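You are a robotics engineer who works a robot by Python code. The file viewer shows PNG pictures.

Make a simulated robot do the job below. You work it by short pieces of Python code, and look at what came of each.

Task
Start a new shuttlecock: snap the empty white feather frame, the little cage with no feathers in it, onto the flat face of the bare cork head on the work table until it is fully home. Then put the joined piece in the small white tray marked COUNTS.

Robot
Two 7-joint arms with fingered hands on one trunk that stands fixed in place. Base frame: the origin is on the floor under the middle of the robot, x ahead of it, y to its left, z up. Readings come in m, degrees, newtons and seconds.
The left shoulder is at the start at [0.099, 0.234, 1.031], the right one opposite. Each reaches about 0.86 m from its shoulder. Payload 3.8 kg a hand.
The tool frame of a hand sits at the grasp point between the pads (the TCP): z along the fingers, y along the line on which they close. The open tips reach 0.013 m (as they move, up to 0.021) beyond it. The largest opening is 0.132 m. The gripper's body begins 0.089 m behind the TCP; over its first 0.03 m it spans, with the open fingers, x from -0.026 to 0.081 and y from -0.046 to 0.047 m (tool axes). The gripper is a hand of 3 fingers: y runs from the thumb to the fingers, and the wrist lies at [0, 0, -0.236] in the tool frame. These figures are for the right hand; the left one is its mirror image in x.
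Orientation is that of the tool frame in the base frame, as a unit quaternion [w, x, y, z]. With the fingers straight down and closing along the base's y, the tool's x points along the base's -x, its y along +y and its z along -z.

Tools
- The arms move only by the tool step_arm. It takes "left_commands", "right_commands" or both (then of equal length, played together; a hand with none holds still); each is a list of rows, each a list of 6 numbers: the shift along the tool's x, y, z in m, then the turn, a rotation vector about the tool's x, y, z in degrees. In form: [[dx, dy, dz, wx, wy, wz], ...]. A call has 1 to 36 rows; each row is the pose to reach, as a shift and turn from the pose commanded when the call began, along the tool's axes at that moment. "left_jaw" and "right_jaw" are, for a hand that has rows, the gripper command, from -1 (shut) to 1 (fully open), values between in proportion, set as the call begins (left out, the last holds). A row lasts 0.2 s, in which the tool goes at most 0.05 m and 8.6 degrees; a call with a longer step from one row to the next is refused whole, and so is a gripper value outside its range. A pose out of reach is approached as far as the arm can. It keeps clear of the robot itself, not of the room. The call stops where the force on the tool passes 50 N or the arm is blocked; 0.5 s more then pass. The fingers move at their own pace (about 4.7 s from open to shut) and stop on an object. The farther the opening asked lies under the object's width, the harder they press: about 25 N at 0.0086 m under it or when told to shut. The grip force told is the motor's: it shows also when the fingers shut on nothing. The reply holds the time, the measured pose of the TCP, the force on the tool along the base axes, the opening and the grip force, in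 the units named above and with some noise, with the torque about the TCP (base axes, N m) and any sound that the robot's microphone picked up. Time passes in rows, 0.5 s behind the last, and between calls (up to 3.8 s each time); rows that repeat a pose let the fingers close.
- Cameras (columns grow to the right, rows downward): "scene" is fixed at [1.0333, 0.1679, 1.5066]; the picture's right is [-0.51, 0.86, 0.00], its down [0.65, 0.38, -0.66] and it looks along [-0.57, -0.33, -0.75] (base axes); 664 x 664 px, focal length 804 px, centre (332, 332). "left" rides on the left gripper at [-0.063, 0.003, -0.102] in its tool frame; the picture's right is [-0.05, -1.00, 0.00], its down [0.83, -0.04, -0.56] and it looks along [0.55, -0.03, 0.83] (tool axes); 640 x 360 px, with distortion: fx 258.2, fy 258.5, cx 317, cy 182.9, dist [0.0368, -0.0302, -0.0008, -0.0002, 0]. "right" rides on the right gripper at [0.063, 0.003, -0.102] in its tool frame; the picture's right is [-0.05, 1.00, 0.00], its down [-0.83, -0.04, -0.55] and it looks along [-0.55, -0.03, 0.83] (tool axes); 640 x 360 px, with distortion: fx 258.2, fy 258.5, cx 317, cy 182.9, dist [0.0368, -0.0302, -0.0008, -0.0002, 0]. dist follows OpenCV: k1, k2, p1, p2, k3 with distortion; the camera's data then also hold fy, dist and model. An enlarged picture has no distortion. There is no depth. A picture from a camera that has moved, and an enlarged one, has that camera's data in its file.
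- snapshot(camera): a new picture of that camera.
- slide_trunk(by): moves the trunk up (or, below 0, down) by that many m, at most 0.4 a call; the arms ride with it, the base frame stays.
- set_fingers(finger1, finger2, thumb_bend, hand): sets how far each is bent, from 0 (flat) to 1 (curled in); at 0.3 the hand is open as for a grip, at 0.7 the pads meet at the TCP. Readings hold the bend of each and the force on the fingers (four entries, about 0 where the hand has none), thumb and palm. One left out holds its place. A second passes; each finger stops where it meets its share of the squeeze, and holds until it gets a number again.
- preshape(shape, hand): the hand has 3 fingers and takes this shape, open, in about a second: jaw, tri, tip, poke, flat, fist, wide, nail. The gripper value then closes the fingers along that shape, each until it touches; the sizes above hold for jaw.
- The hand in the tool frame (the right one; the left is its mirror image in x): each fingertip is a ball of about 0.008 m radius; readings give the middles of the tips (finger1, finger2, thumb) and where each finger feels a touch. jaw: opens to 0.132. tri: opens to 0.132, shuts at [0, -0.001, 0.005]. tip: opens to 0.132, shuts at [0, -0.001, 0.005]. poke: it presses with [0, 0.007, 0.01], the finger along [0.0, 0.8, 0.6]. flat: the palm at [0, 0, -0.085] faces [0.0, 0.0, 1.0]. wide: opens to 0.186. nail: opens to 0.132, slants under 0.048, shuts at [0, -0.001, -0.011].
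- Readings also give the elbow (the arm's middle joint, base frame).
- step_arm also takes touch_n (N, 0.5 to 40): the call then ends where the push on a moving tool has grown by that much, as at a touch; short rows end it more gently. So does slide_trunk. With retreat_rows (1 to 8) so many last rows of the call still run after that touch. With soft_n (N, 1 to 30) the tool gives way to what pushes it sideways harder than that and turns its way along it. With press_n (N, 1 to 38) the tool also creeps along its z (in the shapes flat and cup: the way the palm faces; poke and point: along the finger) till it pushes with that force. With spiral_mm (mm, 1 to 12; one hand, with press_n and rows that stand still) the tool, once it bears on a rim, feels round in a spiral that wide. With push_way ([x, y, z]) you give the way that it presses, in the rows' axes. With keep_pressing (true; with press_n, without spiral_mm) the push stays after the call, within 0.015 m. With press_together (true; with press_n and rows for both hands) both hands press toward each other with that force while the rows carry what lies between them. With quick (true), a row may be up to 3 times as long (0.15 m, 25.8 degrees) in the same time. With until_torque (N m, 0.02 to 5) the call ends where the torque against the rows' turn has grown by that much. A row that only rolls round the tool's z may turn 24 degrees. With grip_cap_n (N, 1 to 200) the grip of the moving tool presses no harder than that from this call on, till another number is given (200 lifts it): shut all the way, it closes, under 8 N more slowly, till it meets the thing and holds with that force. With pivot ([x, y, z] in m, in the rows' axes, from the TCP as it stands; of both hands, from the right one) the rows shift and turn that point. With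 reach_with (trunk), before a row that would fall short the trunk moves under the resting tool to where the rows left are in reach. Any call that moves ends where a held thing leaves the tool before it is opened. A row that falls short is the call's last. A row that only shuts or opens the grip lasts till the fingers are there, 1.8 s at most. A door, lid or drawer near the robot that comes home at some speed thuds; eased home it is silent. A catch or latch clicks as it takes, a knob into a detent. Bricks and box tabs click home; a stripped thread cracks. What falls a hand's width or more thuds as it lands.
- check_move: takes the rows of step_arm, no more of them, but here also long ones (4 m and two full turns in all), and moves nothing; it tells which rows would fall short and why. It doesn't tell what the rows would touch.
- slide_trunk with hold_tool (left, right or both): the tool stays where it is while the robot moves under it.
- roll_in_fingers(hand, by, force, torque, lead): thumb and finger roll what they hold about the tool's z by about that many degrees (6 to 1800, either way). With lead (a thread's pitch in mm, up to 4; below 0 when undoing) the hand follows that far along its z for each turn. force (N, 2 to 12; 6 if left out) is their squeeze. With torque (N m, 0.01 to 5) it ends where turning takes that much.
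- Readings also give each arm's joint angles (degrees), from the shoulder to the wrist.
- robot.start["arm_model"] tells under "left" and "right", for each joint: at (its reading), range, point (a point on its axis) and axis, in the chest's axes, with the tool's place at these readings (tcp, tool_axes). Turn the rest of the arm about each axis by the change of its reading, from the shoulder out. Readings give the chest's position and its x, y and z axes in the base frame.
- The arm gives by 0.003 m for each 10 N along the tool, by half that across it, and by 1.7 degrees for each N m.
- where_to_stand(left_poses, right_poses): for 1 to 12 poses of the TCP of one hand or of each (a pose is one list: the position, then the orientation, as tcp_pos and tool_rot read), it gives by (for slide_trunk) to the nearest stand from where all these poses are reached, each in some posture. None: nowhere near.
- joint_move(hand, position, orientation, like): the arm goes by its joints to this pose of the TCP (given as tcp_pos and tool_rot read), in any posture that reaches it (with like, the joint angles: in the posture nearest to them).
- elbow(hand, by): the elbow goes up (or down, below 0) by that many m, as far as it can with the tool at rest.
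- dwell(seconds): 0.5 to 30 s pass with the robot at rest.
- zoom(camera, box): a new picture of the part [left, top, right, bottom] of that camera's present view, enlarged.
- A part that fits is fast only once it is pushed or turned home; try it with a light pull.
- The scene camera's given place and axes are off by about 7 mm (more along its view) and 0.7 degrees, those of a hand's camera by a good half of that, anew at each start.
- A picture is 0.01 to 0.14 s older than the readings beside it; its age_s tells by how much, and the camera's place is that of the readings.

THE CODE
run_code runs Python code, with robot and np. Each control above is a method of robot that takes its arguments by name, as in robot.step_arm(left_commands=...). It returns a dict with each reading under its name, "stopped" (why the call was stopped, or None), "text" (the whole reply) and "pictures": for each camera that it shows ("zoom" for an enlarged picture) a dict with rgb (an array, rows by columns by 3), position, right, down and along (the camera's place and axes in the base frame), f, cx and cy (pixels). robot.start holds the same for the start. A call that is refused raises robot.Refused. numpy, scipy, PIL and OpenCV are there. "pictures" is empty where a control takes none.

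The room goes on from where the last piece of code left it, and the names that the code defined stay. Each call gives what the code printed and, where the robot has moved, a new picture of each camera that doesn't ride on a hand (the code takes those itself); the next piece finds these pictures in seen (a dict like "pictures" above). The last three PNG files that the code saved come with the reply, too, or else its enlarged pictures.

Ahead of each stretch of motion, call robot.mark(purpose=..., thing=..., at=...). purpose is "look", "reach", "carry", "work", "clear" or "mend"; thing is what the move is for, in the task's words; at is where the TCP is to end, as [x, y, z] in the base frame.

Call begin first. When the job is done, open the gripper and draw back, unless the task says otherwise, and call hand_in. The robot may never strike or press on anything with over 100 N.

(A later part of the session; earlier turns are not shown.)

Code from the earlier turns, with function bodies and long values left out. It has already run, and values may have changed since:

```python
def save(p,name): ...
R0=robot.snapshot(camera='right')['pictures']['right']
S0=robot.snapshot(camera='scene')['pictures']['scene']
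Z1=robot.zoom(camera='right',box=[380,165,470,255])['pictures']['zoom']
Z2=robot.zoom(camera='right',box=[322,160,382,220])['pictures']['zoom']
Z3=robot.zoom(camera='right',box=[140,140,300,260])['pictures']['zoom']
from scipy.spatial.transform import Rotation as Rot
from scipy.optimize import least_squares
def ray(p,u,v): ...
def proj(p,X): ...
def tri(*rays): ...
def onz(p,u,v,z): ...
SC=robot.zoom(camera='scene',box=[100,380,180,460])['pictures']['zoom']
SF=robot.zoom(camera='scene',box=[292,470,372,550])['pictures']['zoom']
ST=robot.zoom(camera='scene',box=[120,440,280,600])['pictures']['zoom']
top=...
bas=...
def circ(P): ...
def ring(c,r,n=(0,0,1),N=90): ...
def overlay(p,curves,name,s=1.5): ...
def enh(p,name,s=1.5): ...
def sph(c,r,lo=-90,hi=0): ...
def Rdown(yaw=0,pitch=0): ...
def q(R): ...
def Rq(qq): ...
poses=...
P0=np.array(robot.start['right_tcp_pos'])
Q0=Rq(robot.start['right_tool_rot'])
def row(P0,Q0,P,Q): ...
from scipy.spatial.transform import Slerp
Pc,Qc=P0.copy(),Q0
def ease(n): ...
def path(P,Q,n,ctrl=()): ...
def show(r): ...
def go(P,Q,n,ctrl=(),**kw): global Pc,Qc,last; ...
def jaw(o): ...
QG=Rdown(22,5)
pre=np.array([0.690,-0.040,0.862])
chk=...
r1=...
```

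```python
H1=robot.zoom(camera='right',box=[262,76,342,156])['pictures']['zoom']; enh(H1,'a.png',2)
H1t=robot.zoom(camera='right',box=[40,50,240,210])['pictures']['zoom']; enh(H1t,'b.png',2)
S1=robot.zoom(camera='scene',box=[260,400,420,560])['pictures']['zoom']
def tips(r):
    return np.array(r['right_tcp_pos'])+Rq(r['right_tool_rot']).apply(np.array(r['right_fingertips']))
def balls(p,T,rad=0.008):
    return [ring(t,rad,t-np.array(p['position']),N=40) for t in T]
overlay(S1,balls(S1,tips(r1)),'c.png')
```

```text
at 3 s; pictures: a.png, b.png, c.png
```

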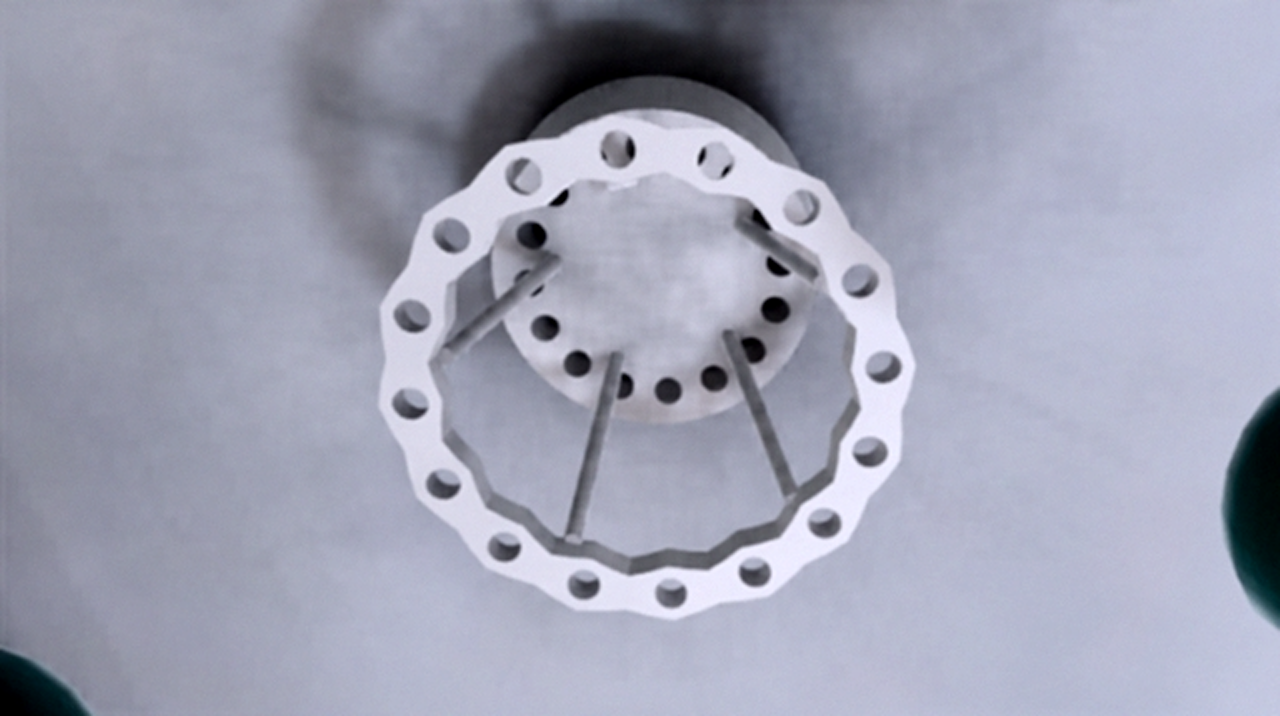

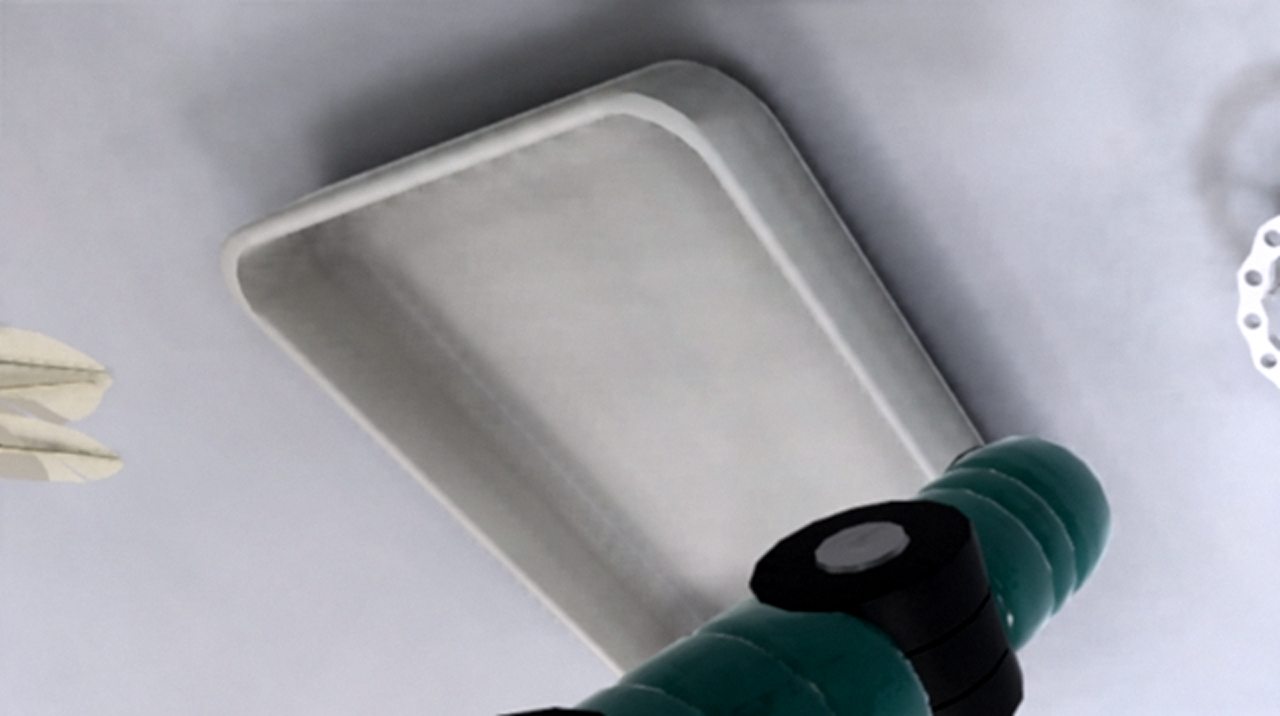

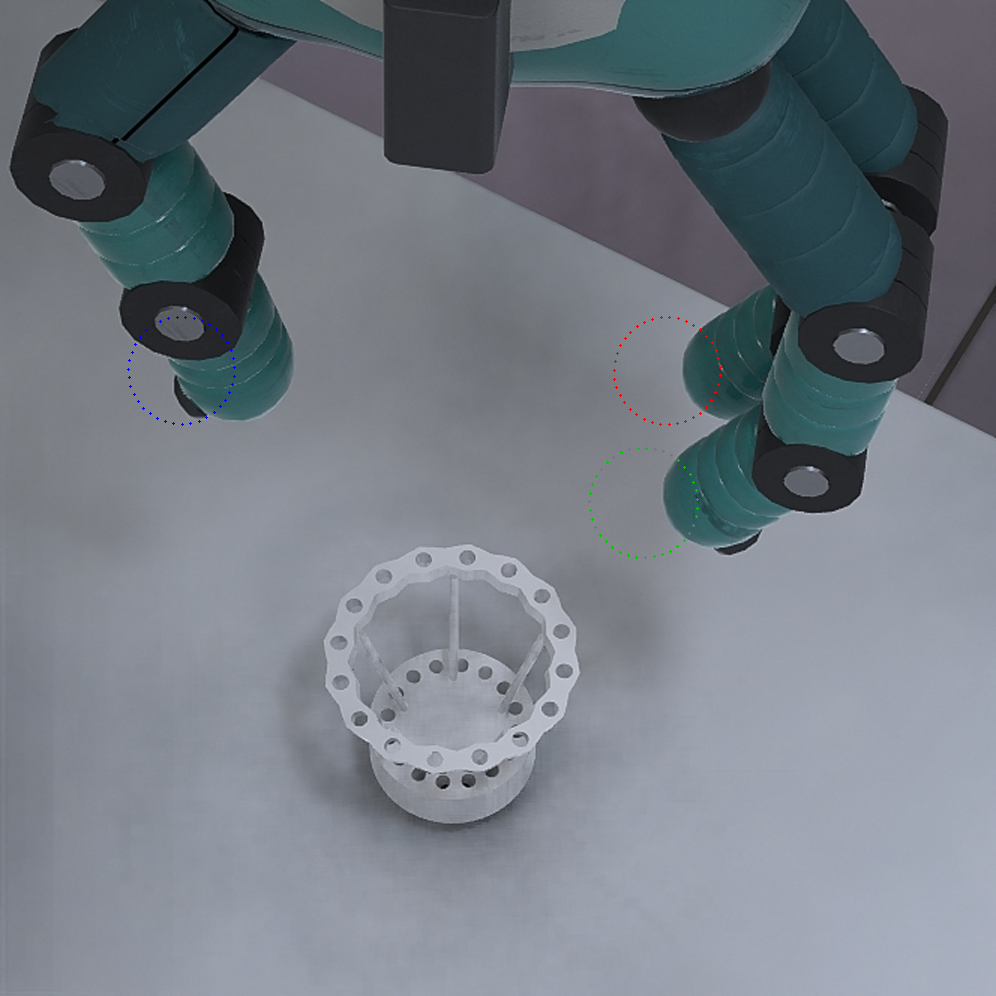

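```python
H1f=robot.zoom(camera='right',box=[190,100,430,220])['pictures']['zoom']
overlay(H1f,balls(H1f,tips(r1)),'a.png',2)
def tealness(im):
    im=im.astype(float);return (im[...,1]-im[...,0])/(im[...,1]+im[...,0]+8)
from scipy.ndimage import map_coordinates,gaussian_filter
def fit_tip(p,c,r,a0,a1):
    g=gaussian_filter(p['rgb'][...,0].astype(float),0.8);pts=[]
    for a in np.radians(np.linspace(a0,a1,30)):
        rr=np.linspace(r*0.75,r*1.3,120)
        v=map_coordinates(g,[c[1]+rr*np.sin(a),c[0]+rr*np.cos(a)],order=3)
        k=np.argmax(np.gradient(v));pts.append([c[0]+rr[k]*np.cos(a)+.5,c[1]+rr[k]*np.sin(a)+.5])
    D=np.array([ray(p,u,v)[1] for u,v in pts])
    n=np.linalg.lstsq(D,np.ones(len(D)),rcond=None)[0];ang=np.arccos(1/np.linalg.norm(n));n/=np.linalg.norm(n)
    res=np.std(np.arccos(D@n))*p['f']
    return proj(p,np.array(p['position'])+n)[0],ang,res
T1=tips(r1);sT=[]
for i,(c,r,a0,a1) in enumerate([((732/1.5,370/1.5),33,70,215),((715/1.5,497/1.5),34,100,220),((234/1.5,362/1.5),39,-20,110)]):
    uv,ang,res=fit_tip(S1,c,r,a0,a1);sT.append(uv);print(uv,ang*np.linalg.norm(T1[i]-S1['position']),res)
```

```text
[487.5383247  246.71652596] 0.007302427740789919 2.3105365563101805
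[476.35306795 329.62335076] 0.007549938760529818 0.21281595745333265
[157.34020959 240.9203262 ] 0.008745895445223627 0.29141286049363485
at 3 s; pictures: a.png
```

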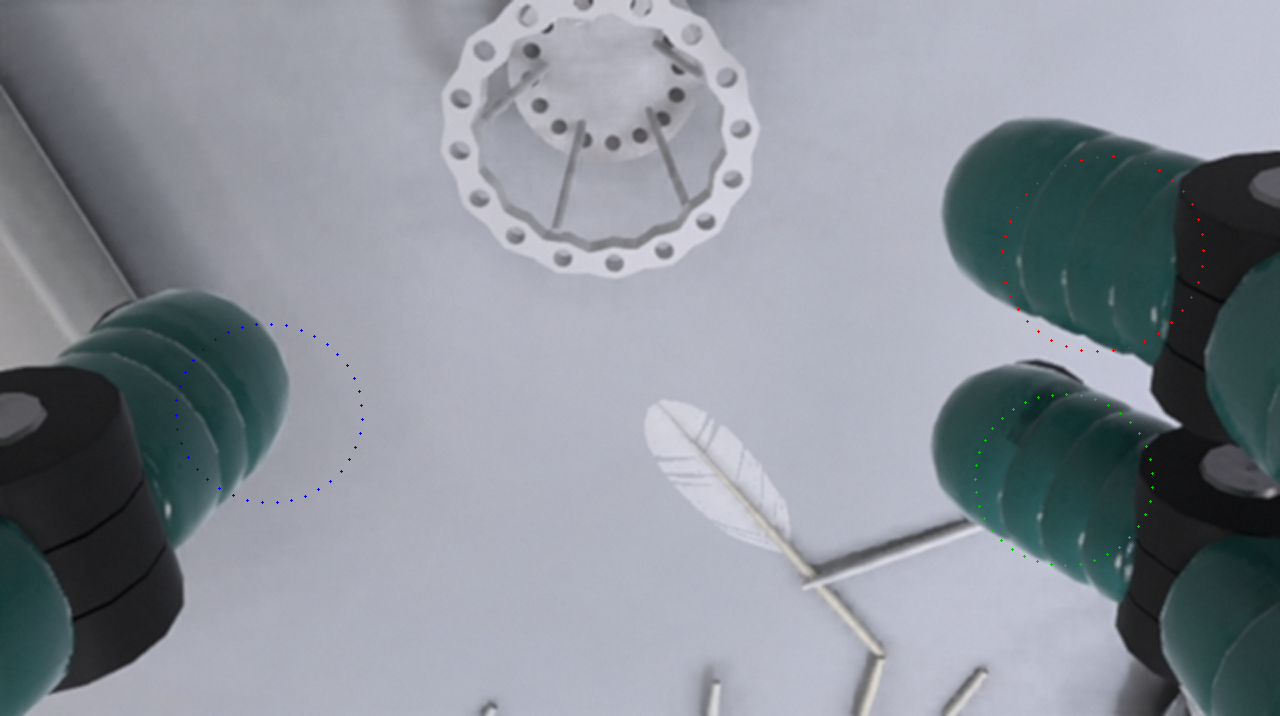

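```python
hT=[]
for i,(c,r,a0,a1) in enumerate([((1040/2,214/2),48,120,280),((1017/2,447/2),42,130,260),((188/2,390/2),50,-100,30)]):
    uv,ang,res=fit_tip(H1f,c,r,a0,a1);hT.append(uv);print(uv,ang*np.linalg.norm(T1[i]-H1f['position']),res)
uv,ang,res=fit_tip(S1,(488,246),33,100,215);sT[0]=uv;print(uv,res,ang*np.linalg.norm(T1[0]-S1['position']))
T0=tips(robot.start)
Sh=dict(S0);Sh['f']=S0['f']*3.32;Sh['cx']=(332-80)*3.32;Sh['cy']=332*3.32
Sg=dict(S0);Sg['f']=S0['f']*3.32;Sg['cx']=(332-300)*3.32;Sg['cy']=(332-464)*3.32
topH=np.array([(617,149),(715,160),(801,207),(860,281),(883,367),(870,452),(824,523),(754,572),(671,593),(584,584),(505,547),(443,484),(410,403),(412,316),(451,235),(524,175)])/2
basH=np.array([(531,235),(545,327),(577,364),(667,391),(714,378),(775,309)])/2
def fix(p,e):
    M=np.array([p['right'],p['down'],p['along']]).T
    o=dict(p);o['position']=np.array(p['position'])+M@e[:3]
    N=M@Rot.from_rotvec(e[3:6]).as_matrix();o['right'],o['down'],o['along']=N.T
    return o
def holes(c,r,ph,Rm=np.eye(3)):
    t=ph+np.arange(16)*np.pi/8
    return np.array(c)+(np.c_[r*np.cos(t),r*np.sin(t),0*t])@Rm.T
def near(p,X,uv):
    U=proj(p,X);d=U[None]-uv[:,None];k=np.argmin((d**2).sum(2),1)
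    return d[np.arange(len(uv)),k].ravel()
def resid(x,verbose=False):
    es,eh=x[:6],x[6:12];F=x[12:15];rt,ph,rb,h=x[15:19];C=x[19:22];zt=x[22];G=x[23:31].reshape(4,2)
    s=lambda p:fix(p,es);hh=lambda p:fix(p,eh)
    o={'ps':es/[.005,.005,.008,.008,.008,.008],'ph':eh/[.003,.003,.004,.005,.005,.005]}
    o['sT']=(proj(s(S1),T1)-sT).ravel()/2.5
    o['hT']=(proj(hh(H1f),T1)-hT).ravel()/3
    o['sT0']=(proj(s(Sh),T0)-[(541,519),(495,559),(139,393)]).ravel()/3
    o['hT0']=(proj(hh(Z3),T0[2])-[(104,90)]).ravel()/6
    o['topS']=near(s(SF),holes(F,rt,ph),top)/1.5
    o['topH']=near(hh(H1),holes(F,rt,ph),topH)/1.5
    o['basS']=near(s(SF),holes(F-[0,0,h],rb,ph),bas)/1.5
    o['basH']=near(hh(H1),holes(F-[0,0,h],rb,ph),basH)/1.5
    o['c']=np.r_[proj(s(SC),C)[0]-(330,313),proj(hh(Z2),C)[0]-(328,201)]/1.5
    Gz=np.c_[G,[zt+.001,zt+.001,zt+.003,zt]]
    o['gS']=(proj(s(Sg),Gz[:3])-[(80,398),(191,645),(147,556)]).ravel()/2
    o['gH']=(proj(hh(H1f),Gz[:3])-np.array([(652,403),(880,655),(806,586)])/2).ravel()/2
    o['seam']=np.r_[proj(s(S0),Gz[3])[0]-(135,332),proj(hh(R0),Gz[3])[0]-(282,126)]/1.5
    if verbose:
        for k,v in o.items():print(k,np.round(v,1) if len(v)<9 else np.round(np.sqrt(np.mean(v**2)),2))
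    return np.concatenate(list(o.values()))
x0=np.zeros(31);x0[0]=-0.010;x0[6]=0.005;x0[7]=0.003
x0[12:23]=[0.696,-0.042,0.787,0.0183,0,0.0107,0.022,0.705,-0.28,0.776,0.753]
x0[23:31]=np.array([onz(Sg,80,398,.754)[:2],onz(Sg,191,645,.754)[:2],onz(Sg,147,556,.754)[:2],[0.593,-0.382]]).ravel()
cS=onz(fix(SF,x0[:6]),*top.mean(0),0.787);X,_=tri(ray(fix(SF,x0[:6]),*top.mean(0)),ray(fix(H1,x0[6:12]),*topH.mean(0)));print(X,_)
x0[12:15]=X;d=onz(fix(SF,x0[:6]),*top[0],0.787)-cS;x0[16]=np.arctan2(d[1],d[0])
sol=least_squares(resid,x0,x_scale=0.001);x=sol.x;resid(x,True)
np.set_printoptions(precision=4,suppress=True)
print(x[:6],x[6:12],'\nF',x[12:19],'\nC',x[19:22],'table',x[22])
print(np.sqrt(np.diag(np.linalg.inv(sol.jac.T@sol.jac)))[:23])
ES,EH=x[:6].copy(),x[6:12].copy()
```

```text
[517.32962143 105.81228419] 0.007590905577378406 0.4413239682898176
[506.83843255 223.14121351] 0.007572457226857764 0.29738802143720944
[ 94.58012833 194.16389708] 0.008366840965333633 0.3354048774051762
[488.43537809 245.98118714] 0.1840634446992748 0.007546621174075915
[ 0.69929324 -0.0411164   0.79353974] [np.float64(0.000550516205377161), np.float64(0.000550516205377307)]
ps [-0.8  0.9  0.7  0.5 -0.9  0.4]
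ph [ 2.1  0.7  0.6 -1.2 -0.8  1.7]
sT [-0.  -1.2 -1.2  0.6  1.9  0.9]
hT [ 0.1  0.1 -1.3 -0.1  1.  -0.7]
sT0 [ 0.4 -0.9  0.6 -0.1 -1.1 -0. ]
hT0 [-0.4  1. ]
topS 0.25
topH 0.18
basS 0.28
basH 0.28
c [ 0.3  0.  -0.5  0.4]
gS [-0.3 -0.4  0.   0.3  0.1  0.1]
gH [ 0.4  0.5 -0.1 -0.7 -0.2 -0.1]
seam [ 0.5 -0.5 -0.2  0.9]
[-0.004   0.0046  0.0055  0.0037 -0.0069  0.003 ] [ 0.0064  0.0021  0.0024 -0.0058 -0.0038  0.0086] 
F [ 0.6999 -0.0402  0.7946  0.0179 -2.7484  0.0105  0.0214] 
C [ 0.7089 -0.2782  0.7833] table 0.7601410307210256
[0.002  0.0027 0.0015 0.0034 0.0026 0.0014 0.0005 0.0005 0.0006 0.003
 0.0026 0.0027 0.0003 0.0003 0.0006 0.0001 0.0025 0.0001 0.0002 0.0006
 0.0007 0.001  0.0009]
at 3 s; pictures: none, as the robot has not moved
```

```python
F0=x[12:15].copy();RT,PH,RB,HH=x[15:19];C0=x[19:22].copy();ZT=x[22]
Pg=F0-[0,0,0.0010]-QG.apply([0,0.001,0.0048]);print(Pg)
robot.mark(purpose='reach',thing='empty white feather frame',at=list(map(float,Pg)))
r2=go(Pg-[0,0.0003,0.0004],QG,7,ctrl=[Pg+[0,0,0.03]],right_jaw=jaw(0.047));show(r2)
def cam(name,X,half):
    p=robot.snapshot(camera=name)['pictures'][name]
    u,v=proj(fix(p,ES if name=='scene' else EH),X)[0]
    return robot.zoom(camera=name,box=[int(u-half),int(v-half),int(u+half),int(v+half)])['pictures']['zoom']
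H2=cam('right',F0-[0,0,0.012],75);S2=cam('scene',F0-[0,0,0.012],55)
fh=lambda p:fix(p,EH);fs=lambda p:fix(p,ES)
T2=tips(r2);print(T2, T2-F0)
overlay(fh(H2),[holes(F0,RT,PH),holes(F0-[0,0,HH],RB,PH)]+balls(fh(H2),T2),'a.png',2)
overlay(fs(S2),[holes(F0,RT,PH),holes(F0-[0,0,HH],RB,PH)]+balls(fs(S2),T2),'b.png',1.5)
```

```text
[ 0.6999 -0.0413  0.7984]
stopped None
time_s 4.9
right_tcp_pos [0.7004, -0.0397, 0.7983]
right_tool_rot [0.043, -0.191, 0.981, 0.007]
right_force [-0.2, 0.1, 0.8]
right_wrist_torque [0.02, 0.02, 0.03]
right_opening 0.0467
right_gripper_force 0.1
right_finger forces [0.1, 0.0, 0.0, 0.1, 0.0, 0.0]
right_fingertips [[0.0118, 0.0319, 0.0065], [-0.0125, 0.0309, 0.0054], [0.0005, -0.0316, 0.0037]]
right_joint angles [119.8, 24.0, -72.3, 32.9, 86.2, -86.3, -77.3]
chest position [0.0512, -0.0001, 1.0254]
[[ 0.6781 -0.0143  0.7907]
 [ 0.7008 -0.0062  0.7939]
 [ 0.7121 -0.0691  0.7947]] [[-0.0218  0.0258 -0.0039]
 [ 0.0009  0.034  -0.0007]
 [ 0.0122 -0.0289  0.    ]]
at 5 s; pictures: scene, a.png, b.png
```

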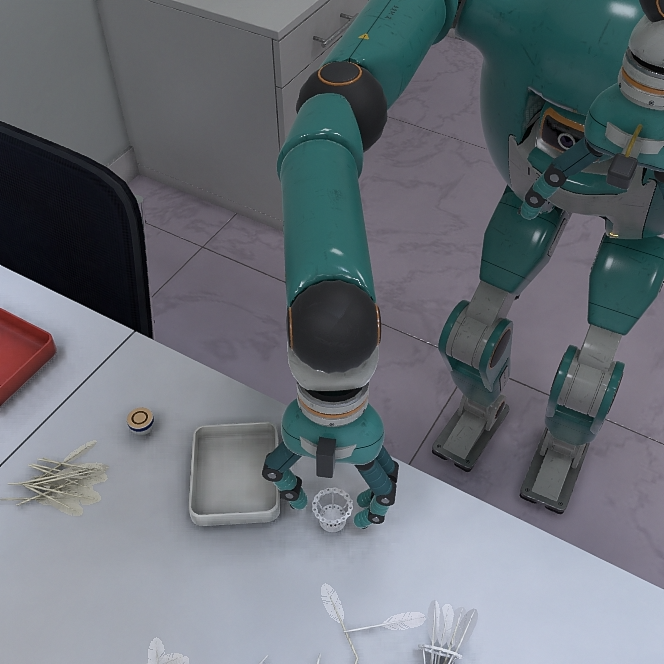

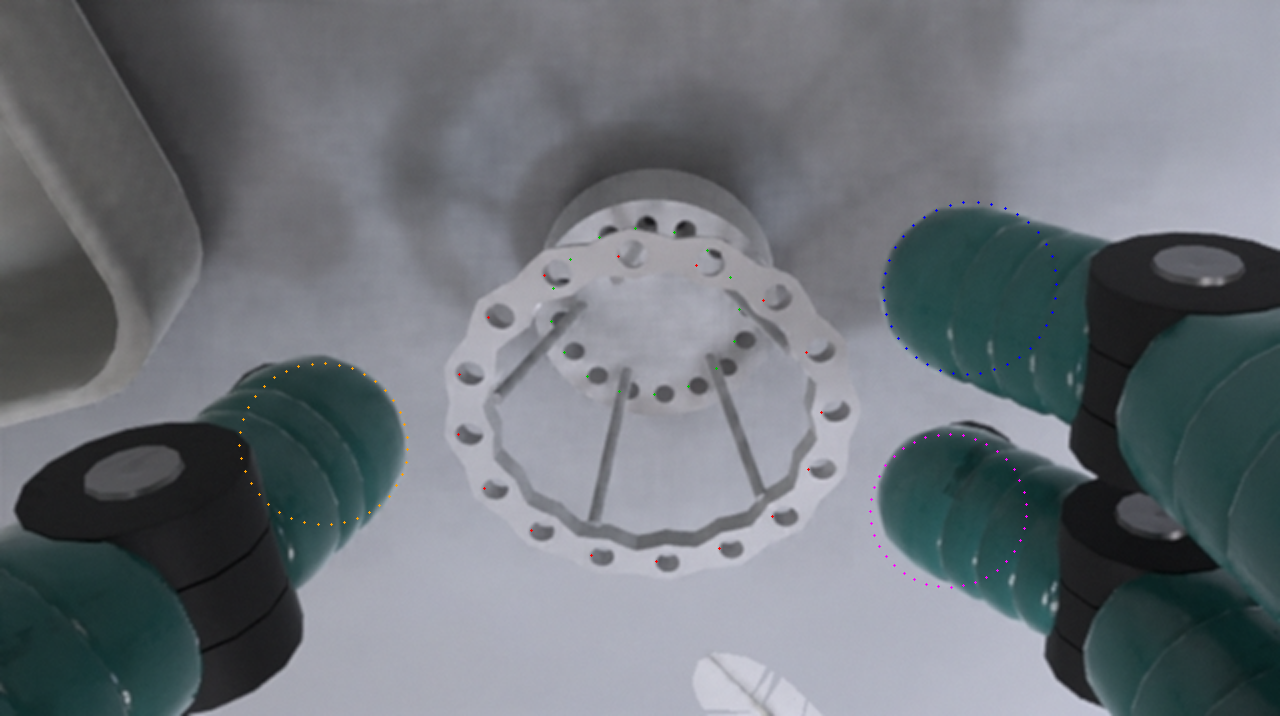

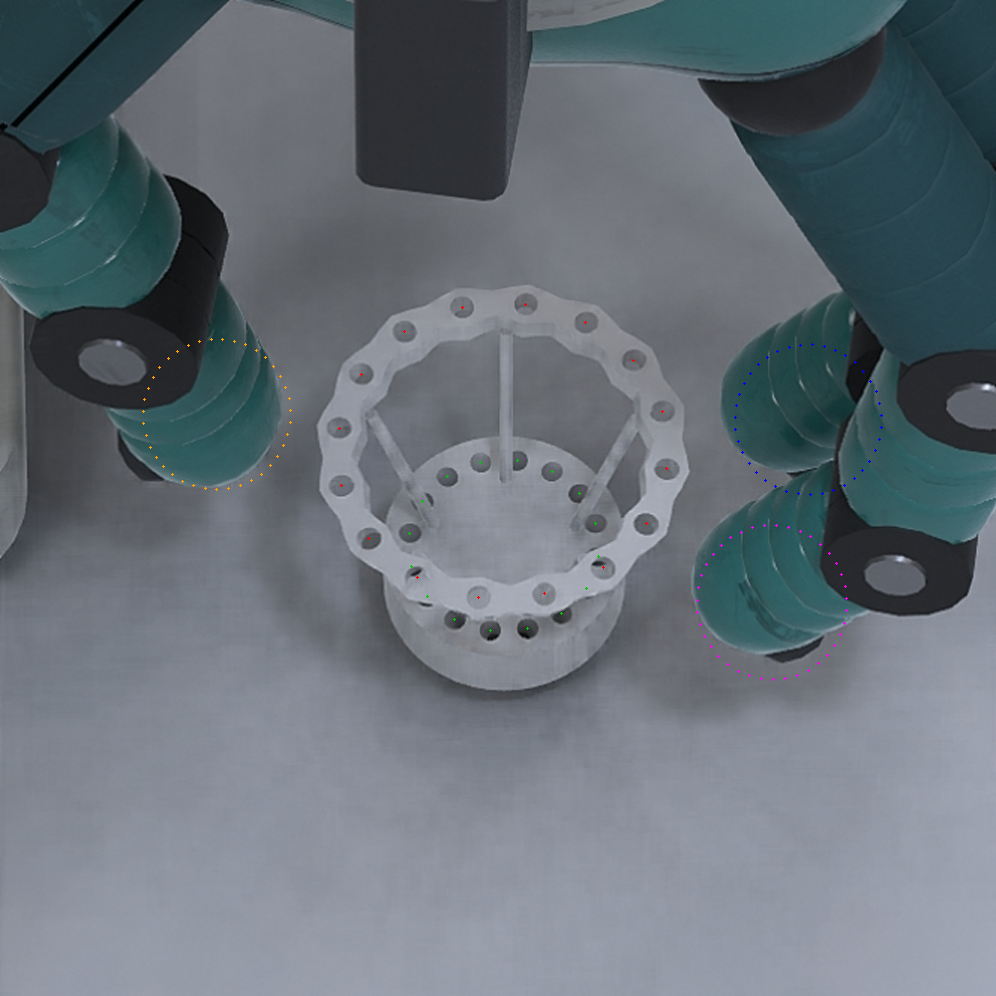

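```python
print(r2['text'])
ST2=robot.zoom(camera='scene',box=[170,400,330,560])['pictures']['zoom'];save(ST2,'a.png')
R2=robot.snapshot(camera='right')['pictures']['right'];save(R2,'b.png')
SC2=robot.zoom(camera='scene',box=[100,380,180,460])['pictures']['zoom'];save(SC2,'c.png')
hs=[((968/2,290/2),42,120,280),((953/2,500/2),37,130,260),((318/2,440/2),43,-100,30)]
ss=[((793/1.5,400/1.5),47,100,215),((765/1.5,583/1.5),47,100,220),((205/1.5,408/1.5),52,-20,110)]
hT2=[];sT2=[]
for a,b in zip(hs,ss):
    u1,an1,re1=fit_tip(H2,*a);u2,an2,re2=fit_tip(S2,*b);hT2.append(u1);sT2.append(u2)
    X,e=tri(ray(fh(H2),*u1),ray(fs(S2),*u2));print(X,X-F0,e[0],re1,re2,an1*np.linalg.norm(X-fh(H2)['position']),an2*np.linalg.norm(X-fs(S2)['position']))
```

```text
time_s: 4.9
left_tcp_pos: [0.429, 0.0951, 1.001]
left_tool_rot: [0.0, 0.0, 1.0, 0.0]
left_force: [0.3, 0.1, 0.3]
left_wrist_torque: [0.01, 0.02, 0.0]
left_opening: 0.1318
left_gripper_force: 0.1
left_shape: jaw
left_bend: [0.3, 0.3, 0.3]
left_finger forces: [0.0, 0.1, 0.0, 0.0, 0.1, 0.0]
left_fingertips: [[-0.0119, 0.0744, 0.0051], [0.0117, 0.0738, 0.0053], [0.0, -0.0749, 0.0045]]
left_joint angles: [123.2, 55.2, -48.4, 107.9, -69.6, 115.1, -2.7]
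left_elbow: [0.3912, 0.3605, 1.1028]
right_tcp_pos: [0.7004, -0.0397, 0.7983]
right_tool_rot: [0.043, -0.191, 0.981, 0.007]
right_force: [-0.2, 0.1, 0.8]
right_wrist_torque: [0.02, 0.02, 0.03]
right_opening: 0.0467
right_gripper_force: 0.1
right_shape: jaw
right_bend: [0.56, 0.56, 0.56]
right_finger forces: [0.1, 0.0, 0.0, 0.1, 0.0, 0.0]
right_fingertips: [[0.0118, 0.0319, 0.0065], [-0.0125, 0.0309, 0.0054], [0.0005, -0.0316, 0.0037]]
right_joint angles: [119.8, 24.0, -72.3, 32.9, 86.2, -86.3, -77.3]
right_elbow: [0.4217, -0.1953, 1.0307]
right joints allow a turn about the tool's z of: [250.0, -90.0]
trunk travel left (down, up): [-0.324, 0.157]
chest position: [0.0512, -0.0001, 1.0254]
chest axes: [[0.8578, 0.0, -0.514], [0.0, 1.0, 0.0], [0.514, 0.0, 0.8578]]
[ 0.6778 -0.0162  0.7928] [-0.0221  0.0239 -0.0019] 0.0007497311131404589 0.47156941835211647 0.3562353576629226 0.007421273730807249 0.007235272695101238
[ 0.6991 -0.0076  0.7948] [-0.0008  0.0326  0.0002] 0.0006999260680182854 0.23498989640737306 0.32733519202180233 0.00740609809201217 0.007251777369735316
[ 0.7122 -0.0703  0.7952] [ 0.0123 -0.0301  0.0006] 0.00026084992698675657 0.30541166447665447 0.5191093669088483 0.008672351261887288 0.008250810216928146
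at 5 s; pictures: a.png, b.png, c.png
```

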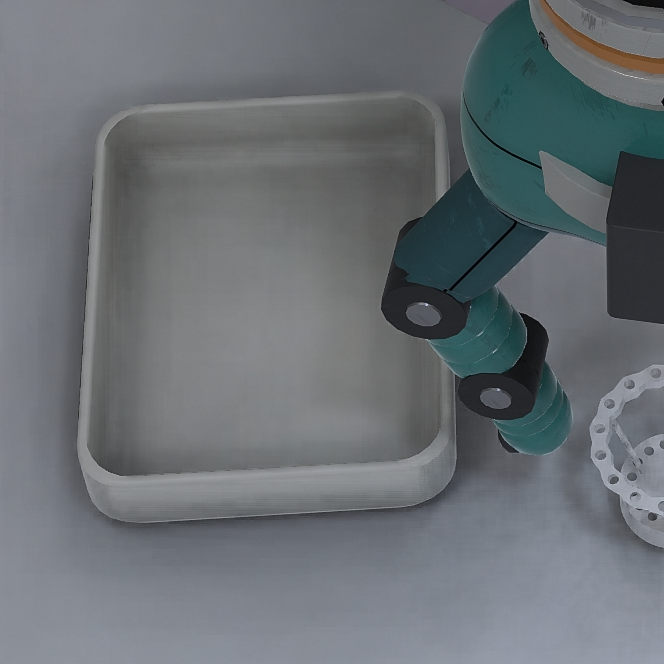

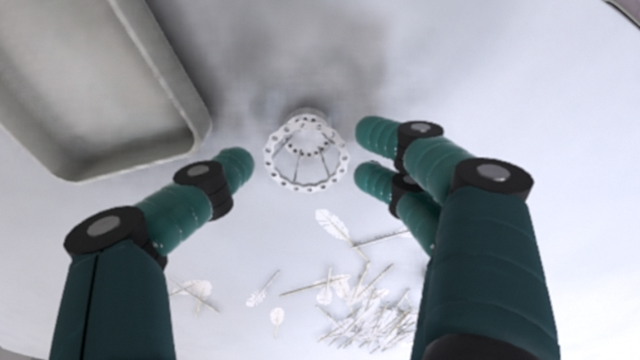

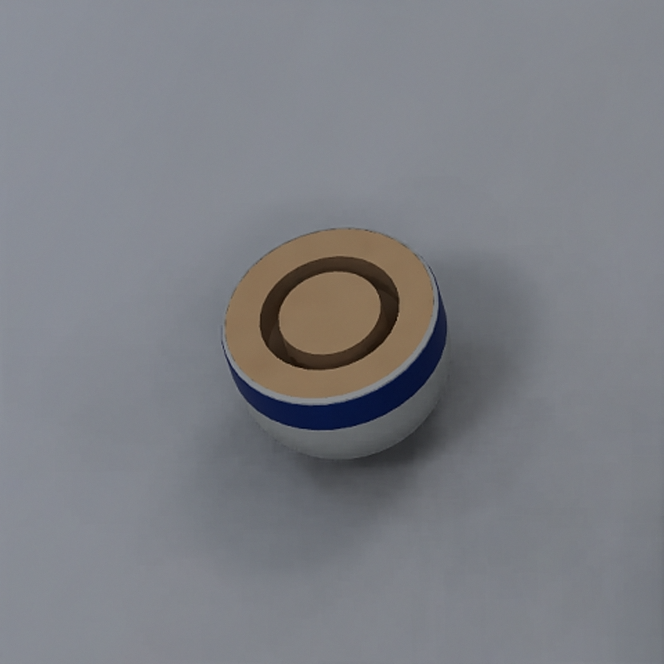

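```python
Pn=Pc+np.array([0.0003,-0.0007,-0.0008])
rw=row(Pc,Qc,Pn,QG)
r3=robot.step_arm(right_commands=[rw]*6,right_jaw=-1,grip_cap_n=14);Pc=Pn;show(r3)
print([l for l in r3['text'].split('\n') if 'touch' in l or 'sound' in l])
H3=cam('right',F0-[0,0,0.012],75);S3=cam('scene',F0-[0,0,0.012],55)
overlay(fh(H3),[holes(F0,RT,PH),holes(F0-[0,0,HH],RB,PH)],'a.png',2)
overlay(fs(S3),[holes(F0,RT,PH),holes(F0-[0,0,HH],RB,PH)],'b.png',1.5)
```

```text
stopped stopped in row 6 (right hand): the held thing left the tool; the commanded pose is now the measured one
time_s 6.5
right_tcp_pos [0.7015, -0.041, 0.7979]
right_tool_rot [0.043, -0.191, 0.981, 0.007]
right_force [-0.4, 1.0, -0.5]
right_wrist_torque [-0.01, -0.02, -0.01]
right_opening 0.016
right_gripper_force 0.0
right_finger forces [0.1, 0.0, 0.0, 0.0, 0.0, 0.1]
right_fingertips [[0.0124, 0.0136, 0.0034], [-0.0114, 0.0131, 0.0039], [-0.0003, -0.0136, 0.0021]]
right_joint angles [119.7, 24.0, -72.3, 32.7, 86.2, -86.2, -77.5]
chest position [0.0512, -0.0001, 1.0254]
[]
at 7 s; pictures: scene, a.png, b.png
```

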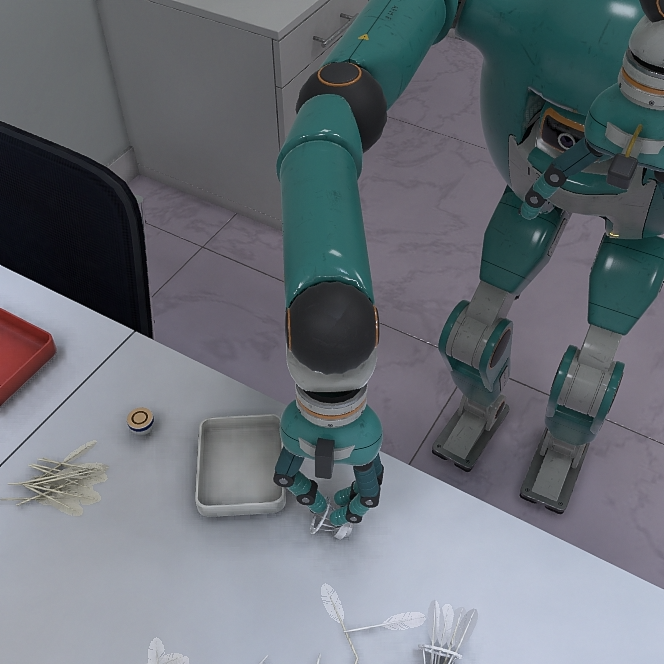

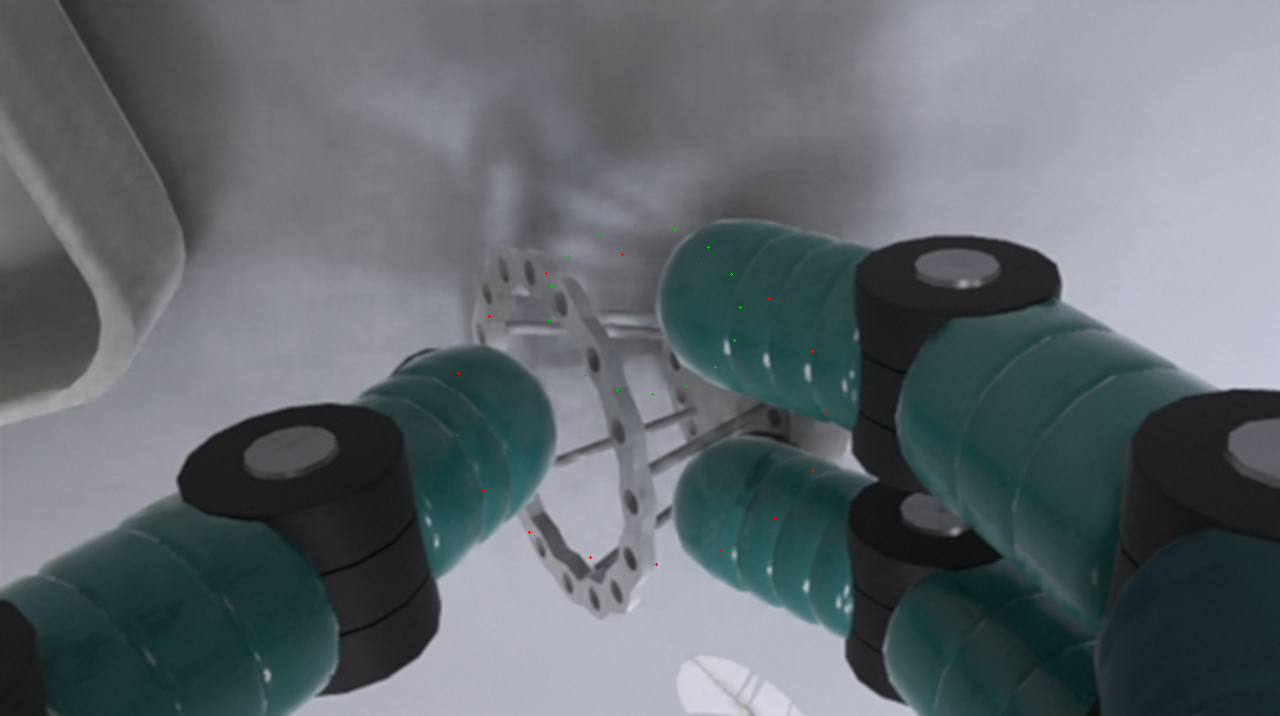

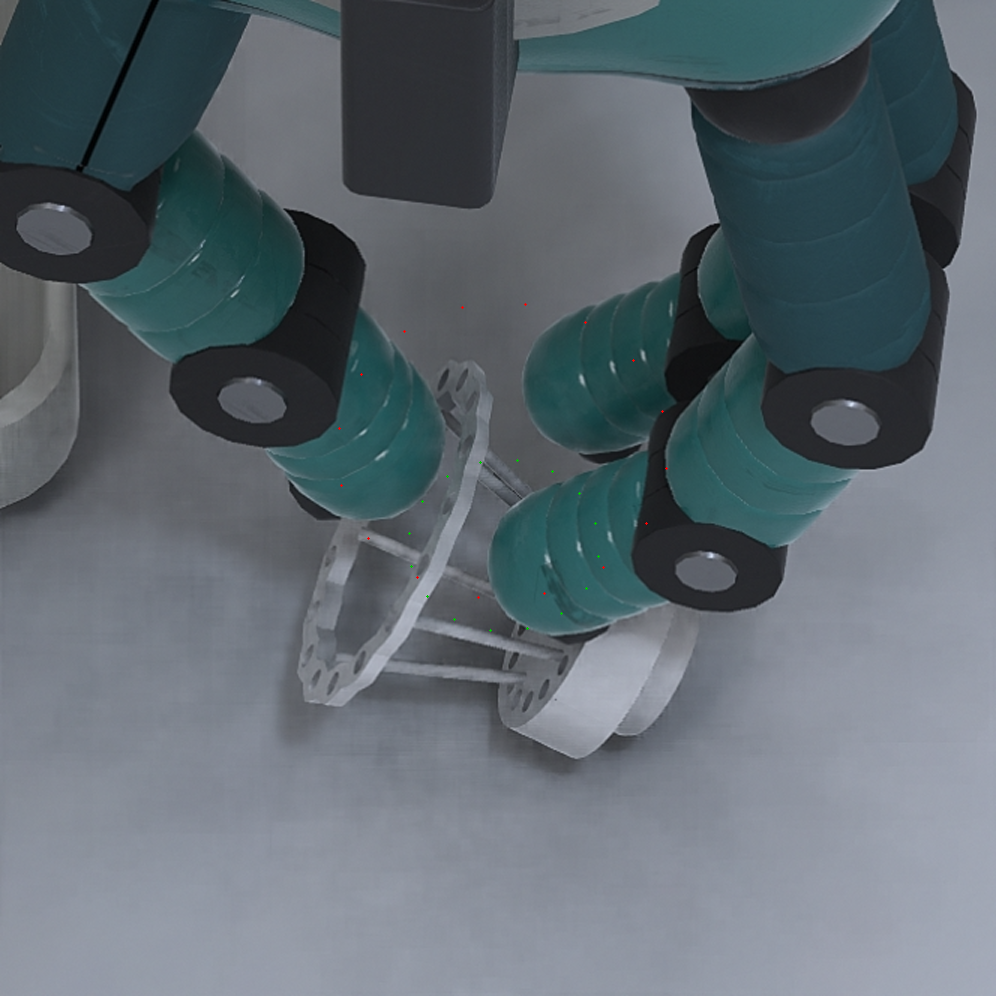

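```python
s=robot.snapshot(camera='right');print(s['text']);
H4=cam('right',F0-[0,0,0.012],75);S4=cam('scene',F0-[0,0,0.012],55)
enh(H4,'a.png',2);enh(S4,'b.png',1.5);save(robot.snapshot(camera='scene')['pictures']['scene'],'c.png')
```

```text
taken
at 7 s; pictures: a.png, b.png, c.png
```

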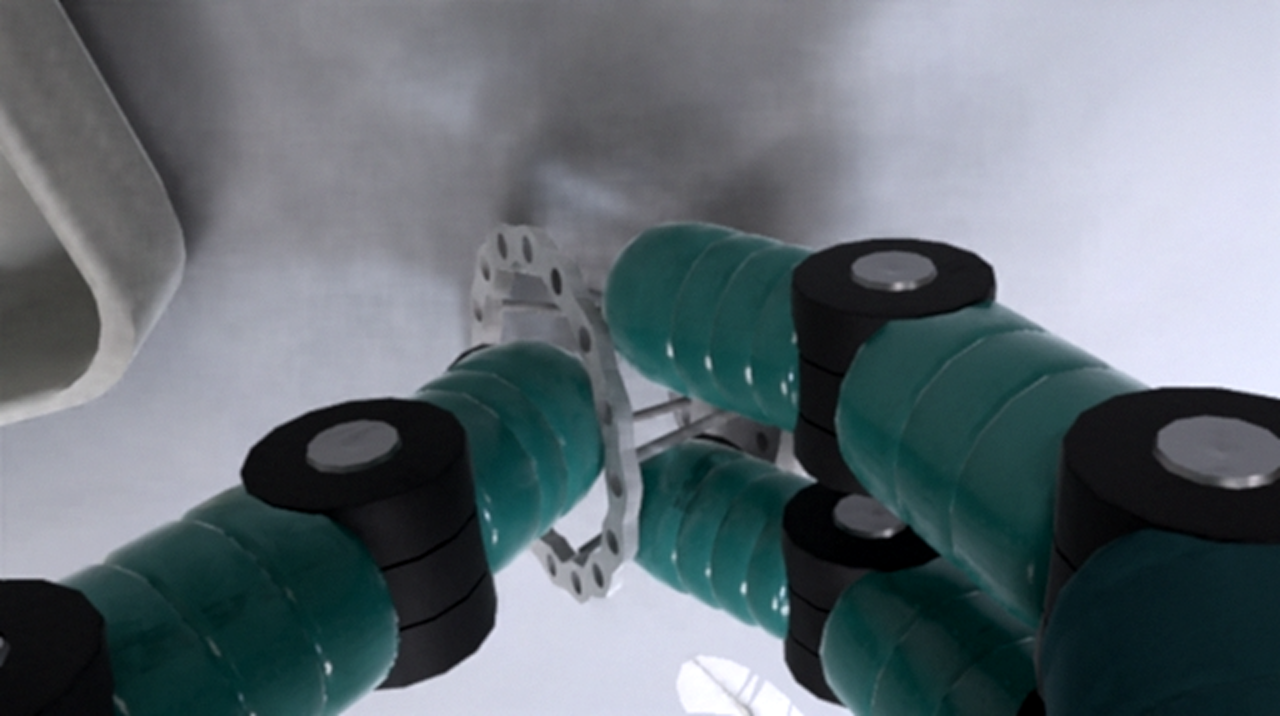

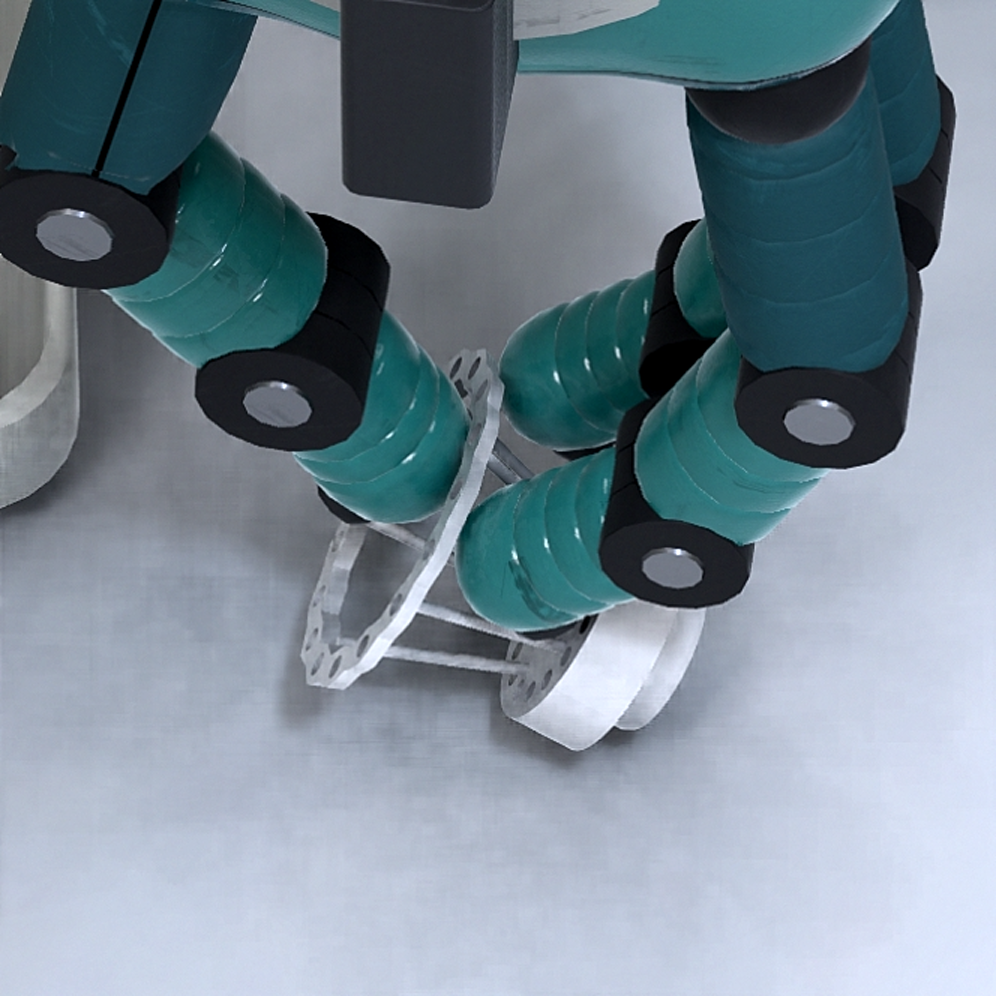

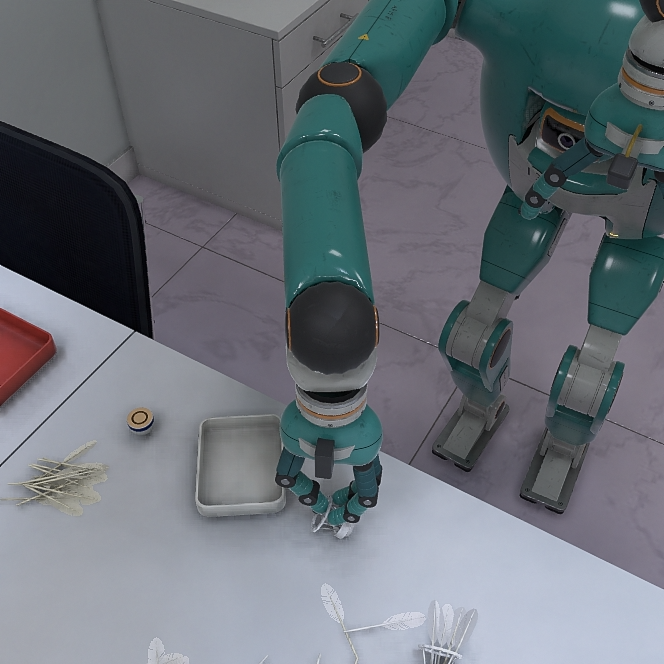

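```python
uS=np.array([(456,368),(476,365),(398,603),(363,645),(336,666),(316,662),(313,637),(316,598),(329,557)])/1.5
uH=np.array([(502,245),(527,248),(556,281),(585,339),(607,412),(616,484),(613,543),(599,576),(576,582),(551,565),(486,271),(478,314)])/2
def frame_R(n):
    n=np.array(n,float);n/=np.linalg.norm(n);return Rot.align_vectors([n],[[0,0,1]])[0].as_matrix()
def frame_curves(c,n,ph=0):
    n=np.array(n)/np.linalg.norm(n)
    return [holes(c,RT,ph,frame_R(n)),ring(c-n*HH,0.0132,n,60),ring(c-n*(HH+0.0083),0.0132,n,60),ring(c-n*(HH+0.013),0.0085,n,40)]
def fit_frame(obs,c0,n0):
    R0_=frame_R(n0);best=None
    def f(z):
        n=R0_@np.array([z[3],z[4],1]);n/=np.linalg.norm(n);M=frame_R(n);o=[]
        for p,kind,uv in obs:
            o.append(near(p,holes(z[:3],RT,z[5],M) if kind=='top' else holes(z[:3]-n*HH,RB,z[5],M),uv))
        return np.concatenate(o)
    for ph in np.linspace(0,np.pi/8,6,endpoint=False):
        s=least_squares(f,np.r_[c0,0,0,ph],x_scale=[.001]*3+[.05]*3)
        if best is None or s.cost<best.cost:best=s
    z=best.x;n=R0_@np.array([z[3],z[4],1]);n/=np.linalg.norm(n)
    return z[:3],n,z[5],np.sqrt(np.mean(best.fun**2))
c0=tri(ray(fs(S4),398/1.5,517/1.5),ray(fh(H4),548/2,405/2))[0]
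Fc,Fn,Fp,e=fit_frame([(fs(S4),'top',uS),(fh(H4),'top',uH)],c0,[0.2,-0.93,0.3]);print(Fc,Fn,e)
overlay(fs(S4),frame_curves(Fc,Fn,Fp),'a.png')
Pc=np.array(r3['right_tcp_pos']);Qc=Rq(r3['right_tool_rot'])
print('in tool',Qc.inv().apply(Fc-Pc),Qc.inv().apply(Fn))
# joint caps of finger2 (scene side, x=-0.021) and thumb
def on_toolx(p,u,v,xx):
    o,d=ray(p,u,v);o=Qc.inv().apply(o-Pc);d=Qc.inv().apply(d);return o+d*(xx-o[0])/d[0]
print(on_toolx(fs(S4),671/1.5,567/1.5,-0.021),on_toolx(fs(S4),820/1.5,422/1.5,-0.022),on_toolx(fh(H4),893/2,270/2,0.021),on_toolx(fh(H4),1222/2,450/2,0.022))
print(on_toolx(fs(S4),277/1.5,403/1.5,-0.010),on_toolx(fs(S4),75/1.5,234/1.5,-0.011))
ST3=robot.zoom(camera='scene',box=[170,390,330,550])['pictures']['zoom'];save(ST3,'b.png')
print([tri(ray(fs(ST),*a),ray(fh(Z1),*b))[0] for a,b in [((170,140),(190,192)),((140,530),(300,320)),((510,120),(375,90))]])
```

```text
[ 0.7086 -0.0486  0.7855] [ 0.2091 -0.8599  0.4657] 1.8293667453632887
in tool [-0.0027 -0.0097  0.0127] [ 0.0879 -0.8768 -0.4728]
[-0.021   0.0225 -0.013 ] [-0.022   0.037  -0.0441] [ 0.021   0.0231 -0.0094] [ 0.022   0.0373 -0.0406]
[-0.01   -0.0211 -0.0168] [-0.011  -0.0417 -0.0437]
[array([ 0.7528, -0.2132,  0.7845]), array([ 0.8361, -0.1546,  0.7832]), array([ 0.7052, -0.145 ,  0.7832])]
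at 7 s; pictures: a.png, b.png
```

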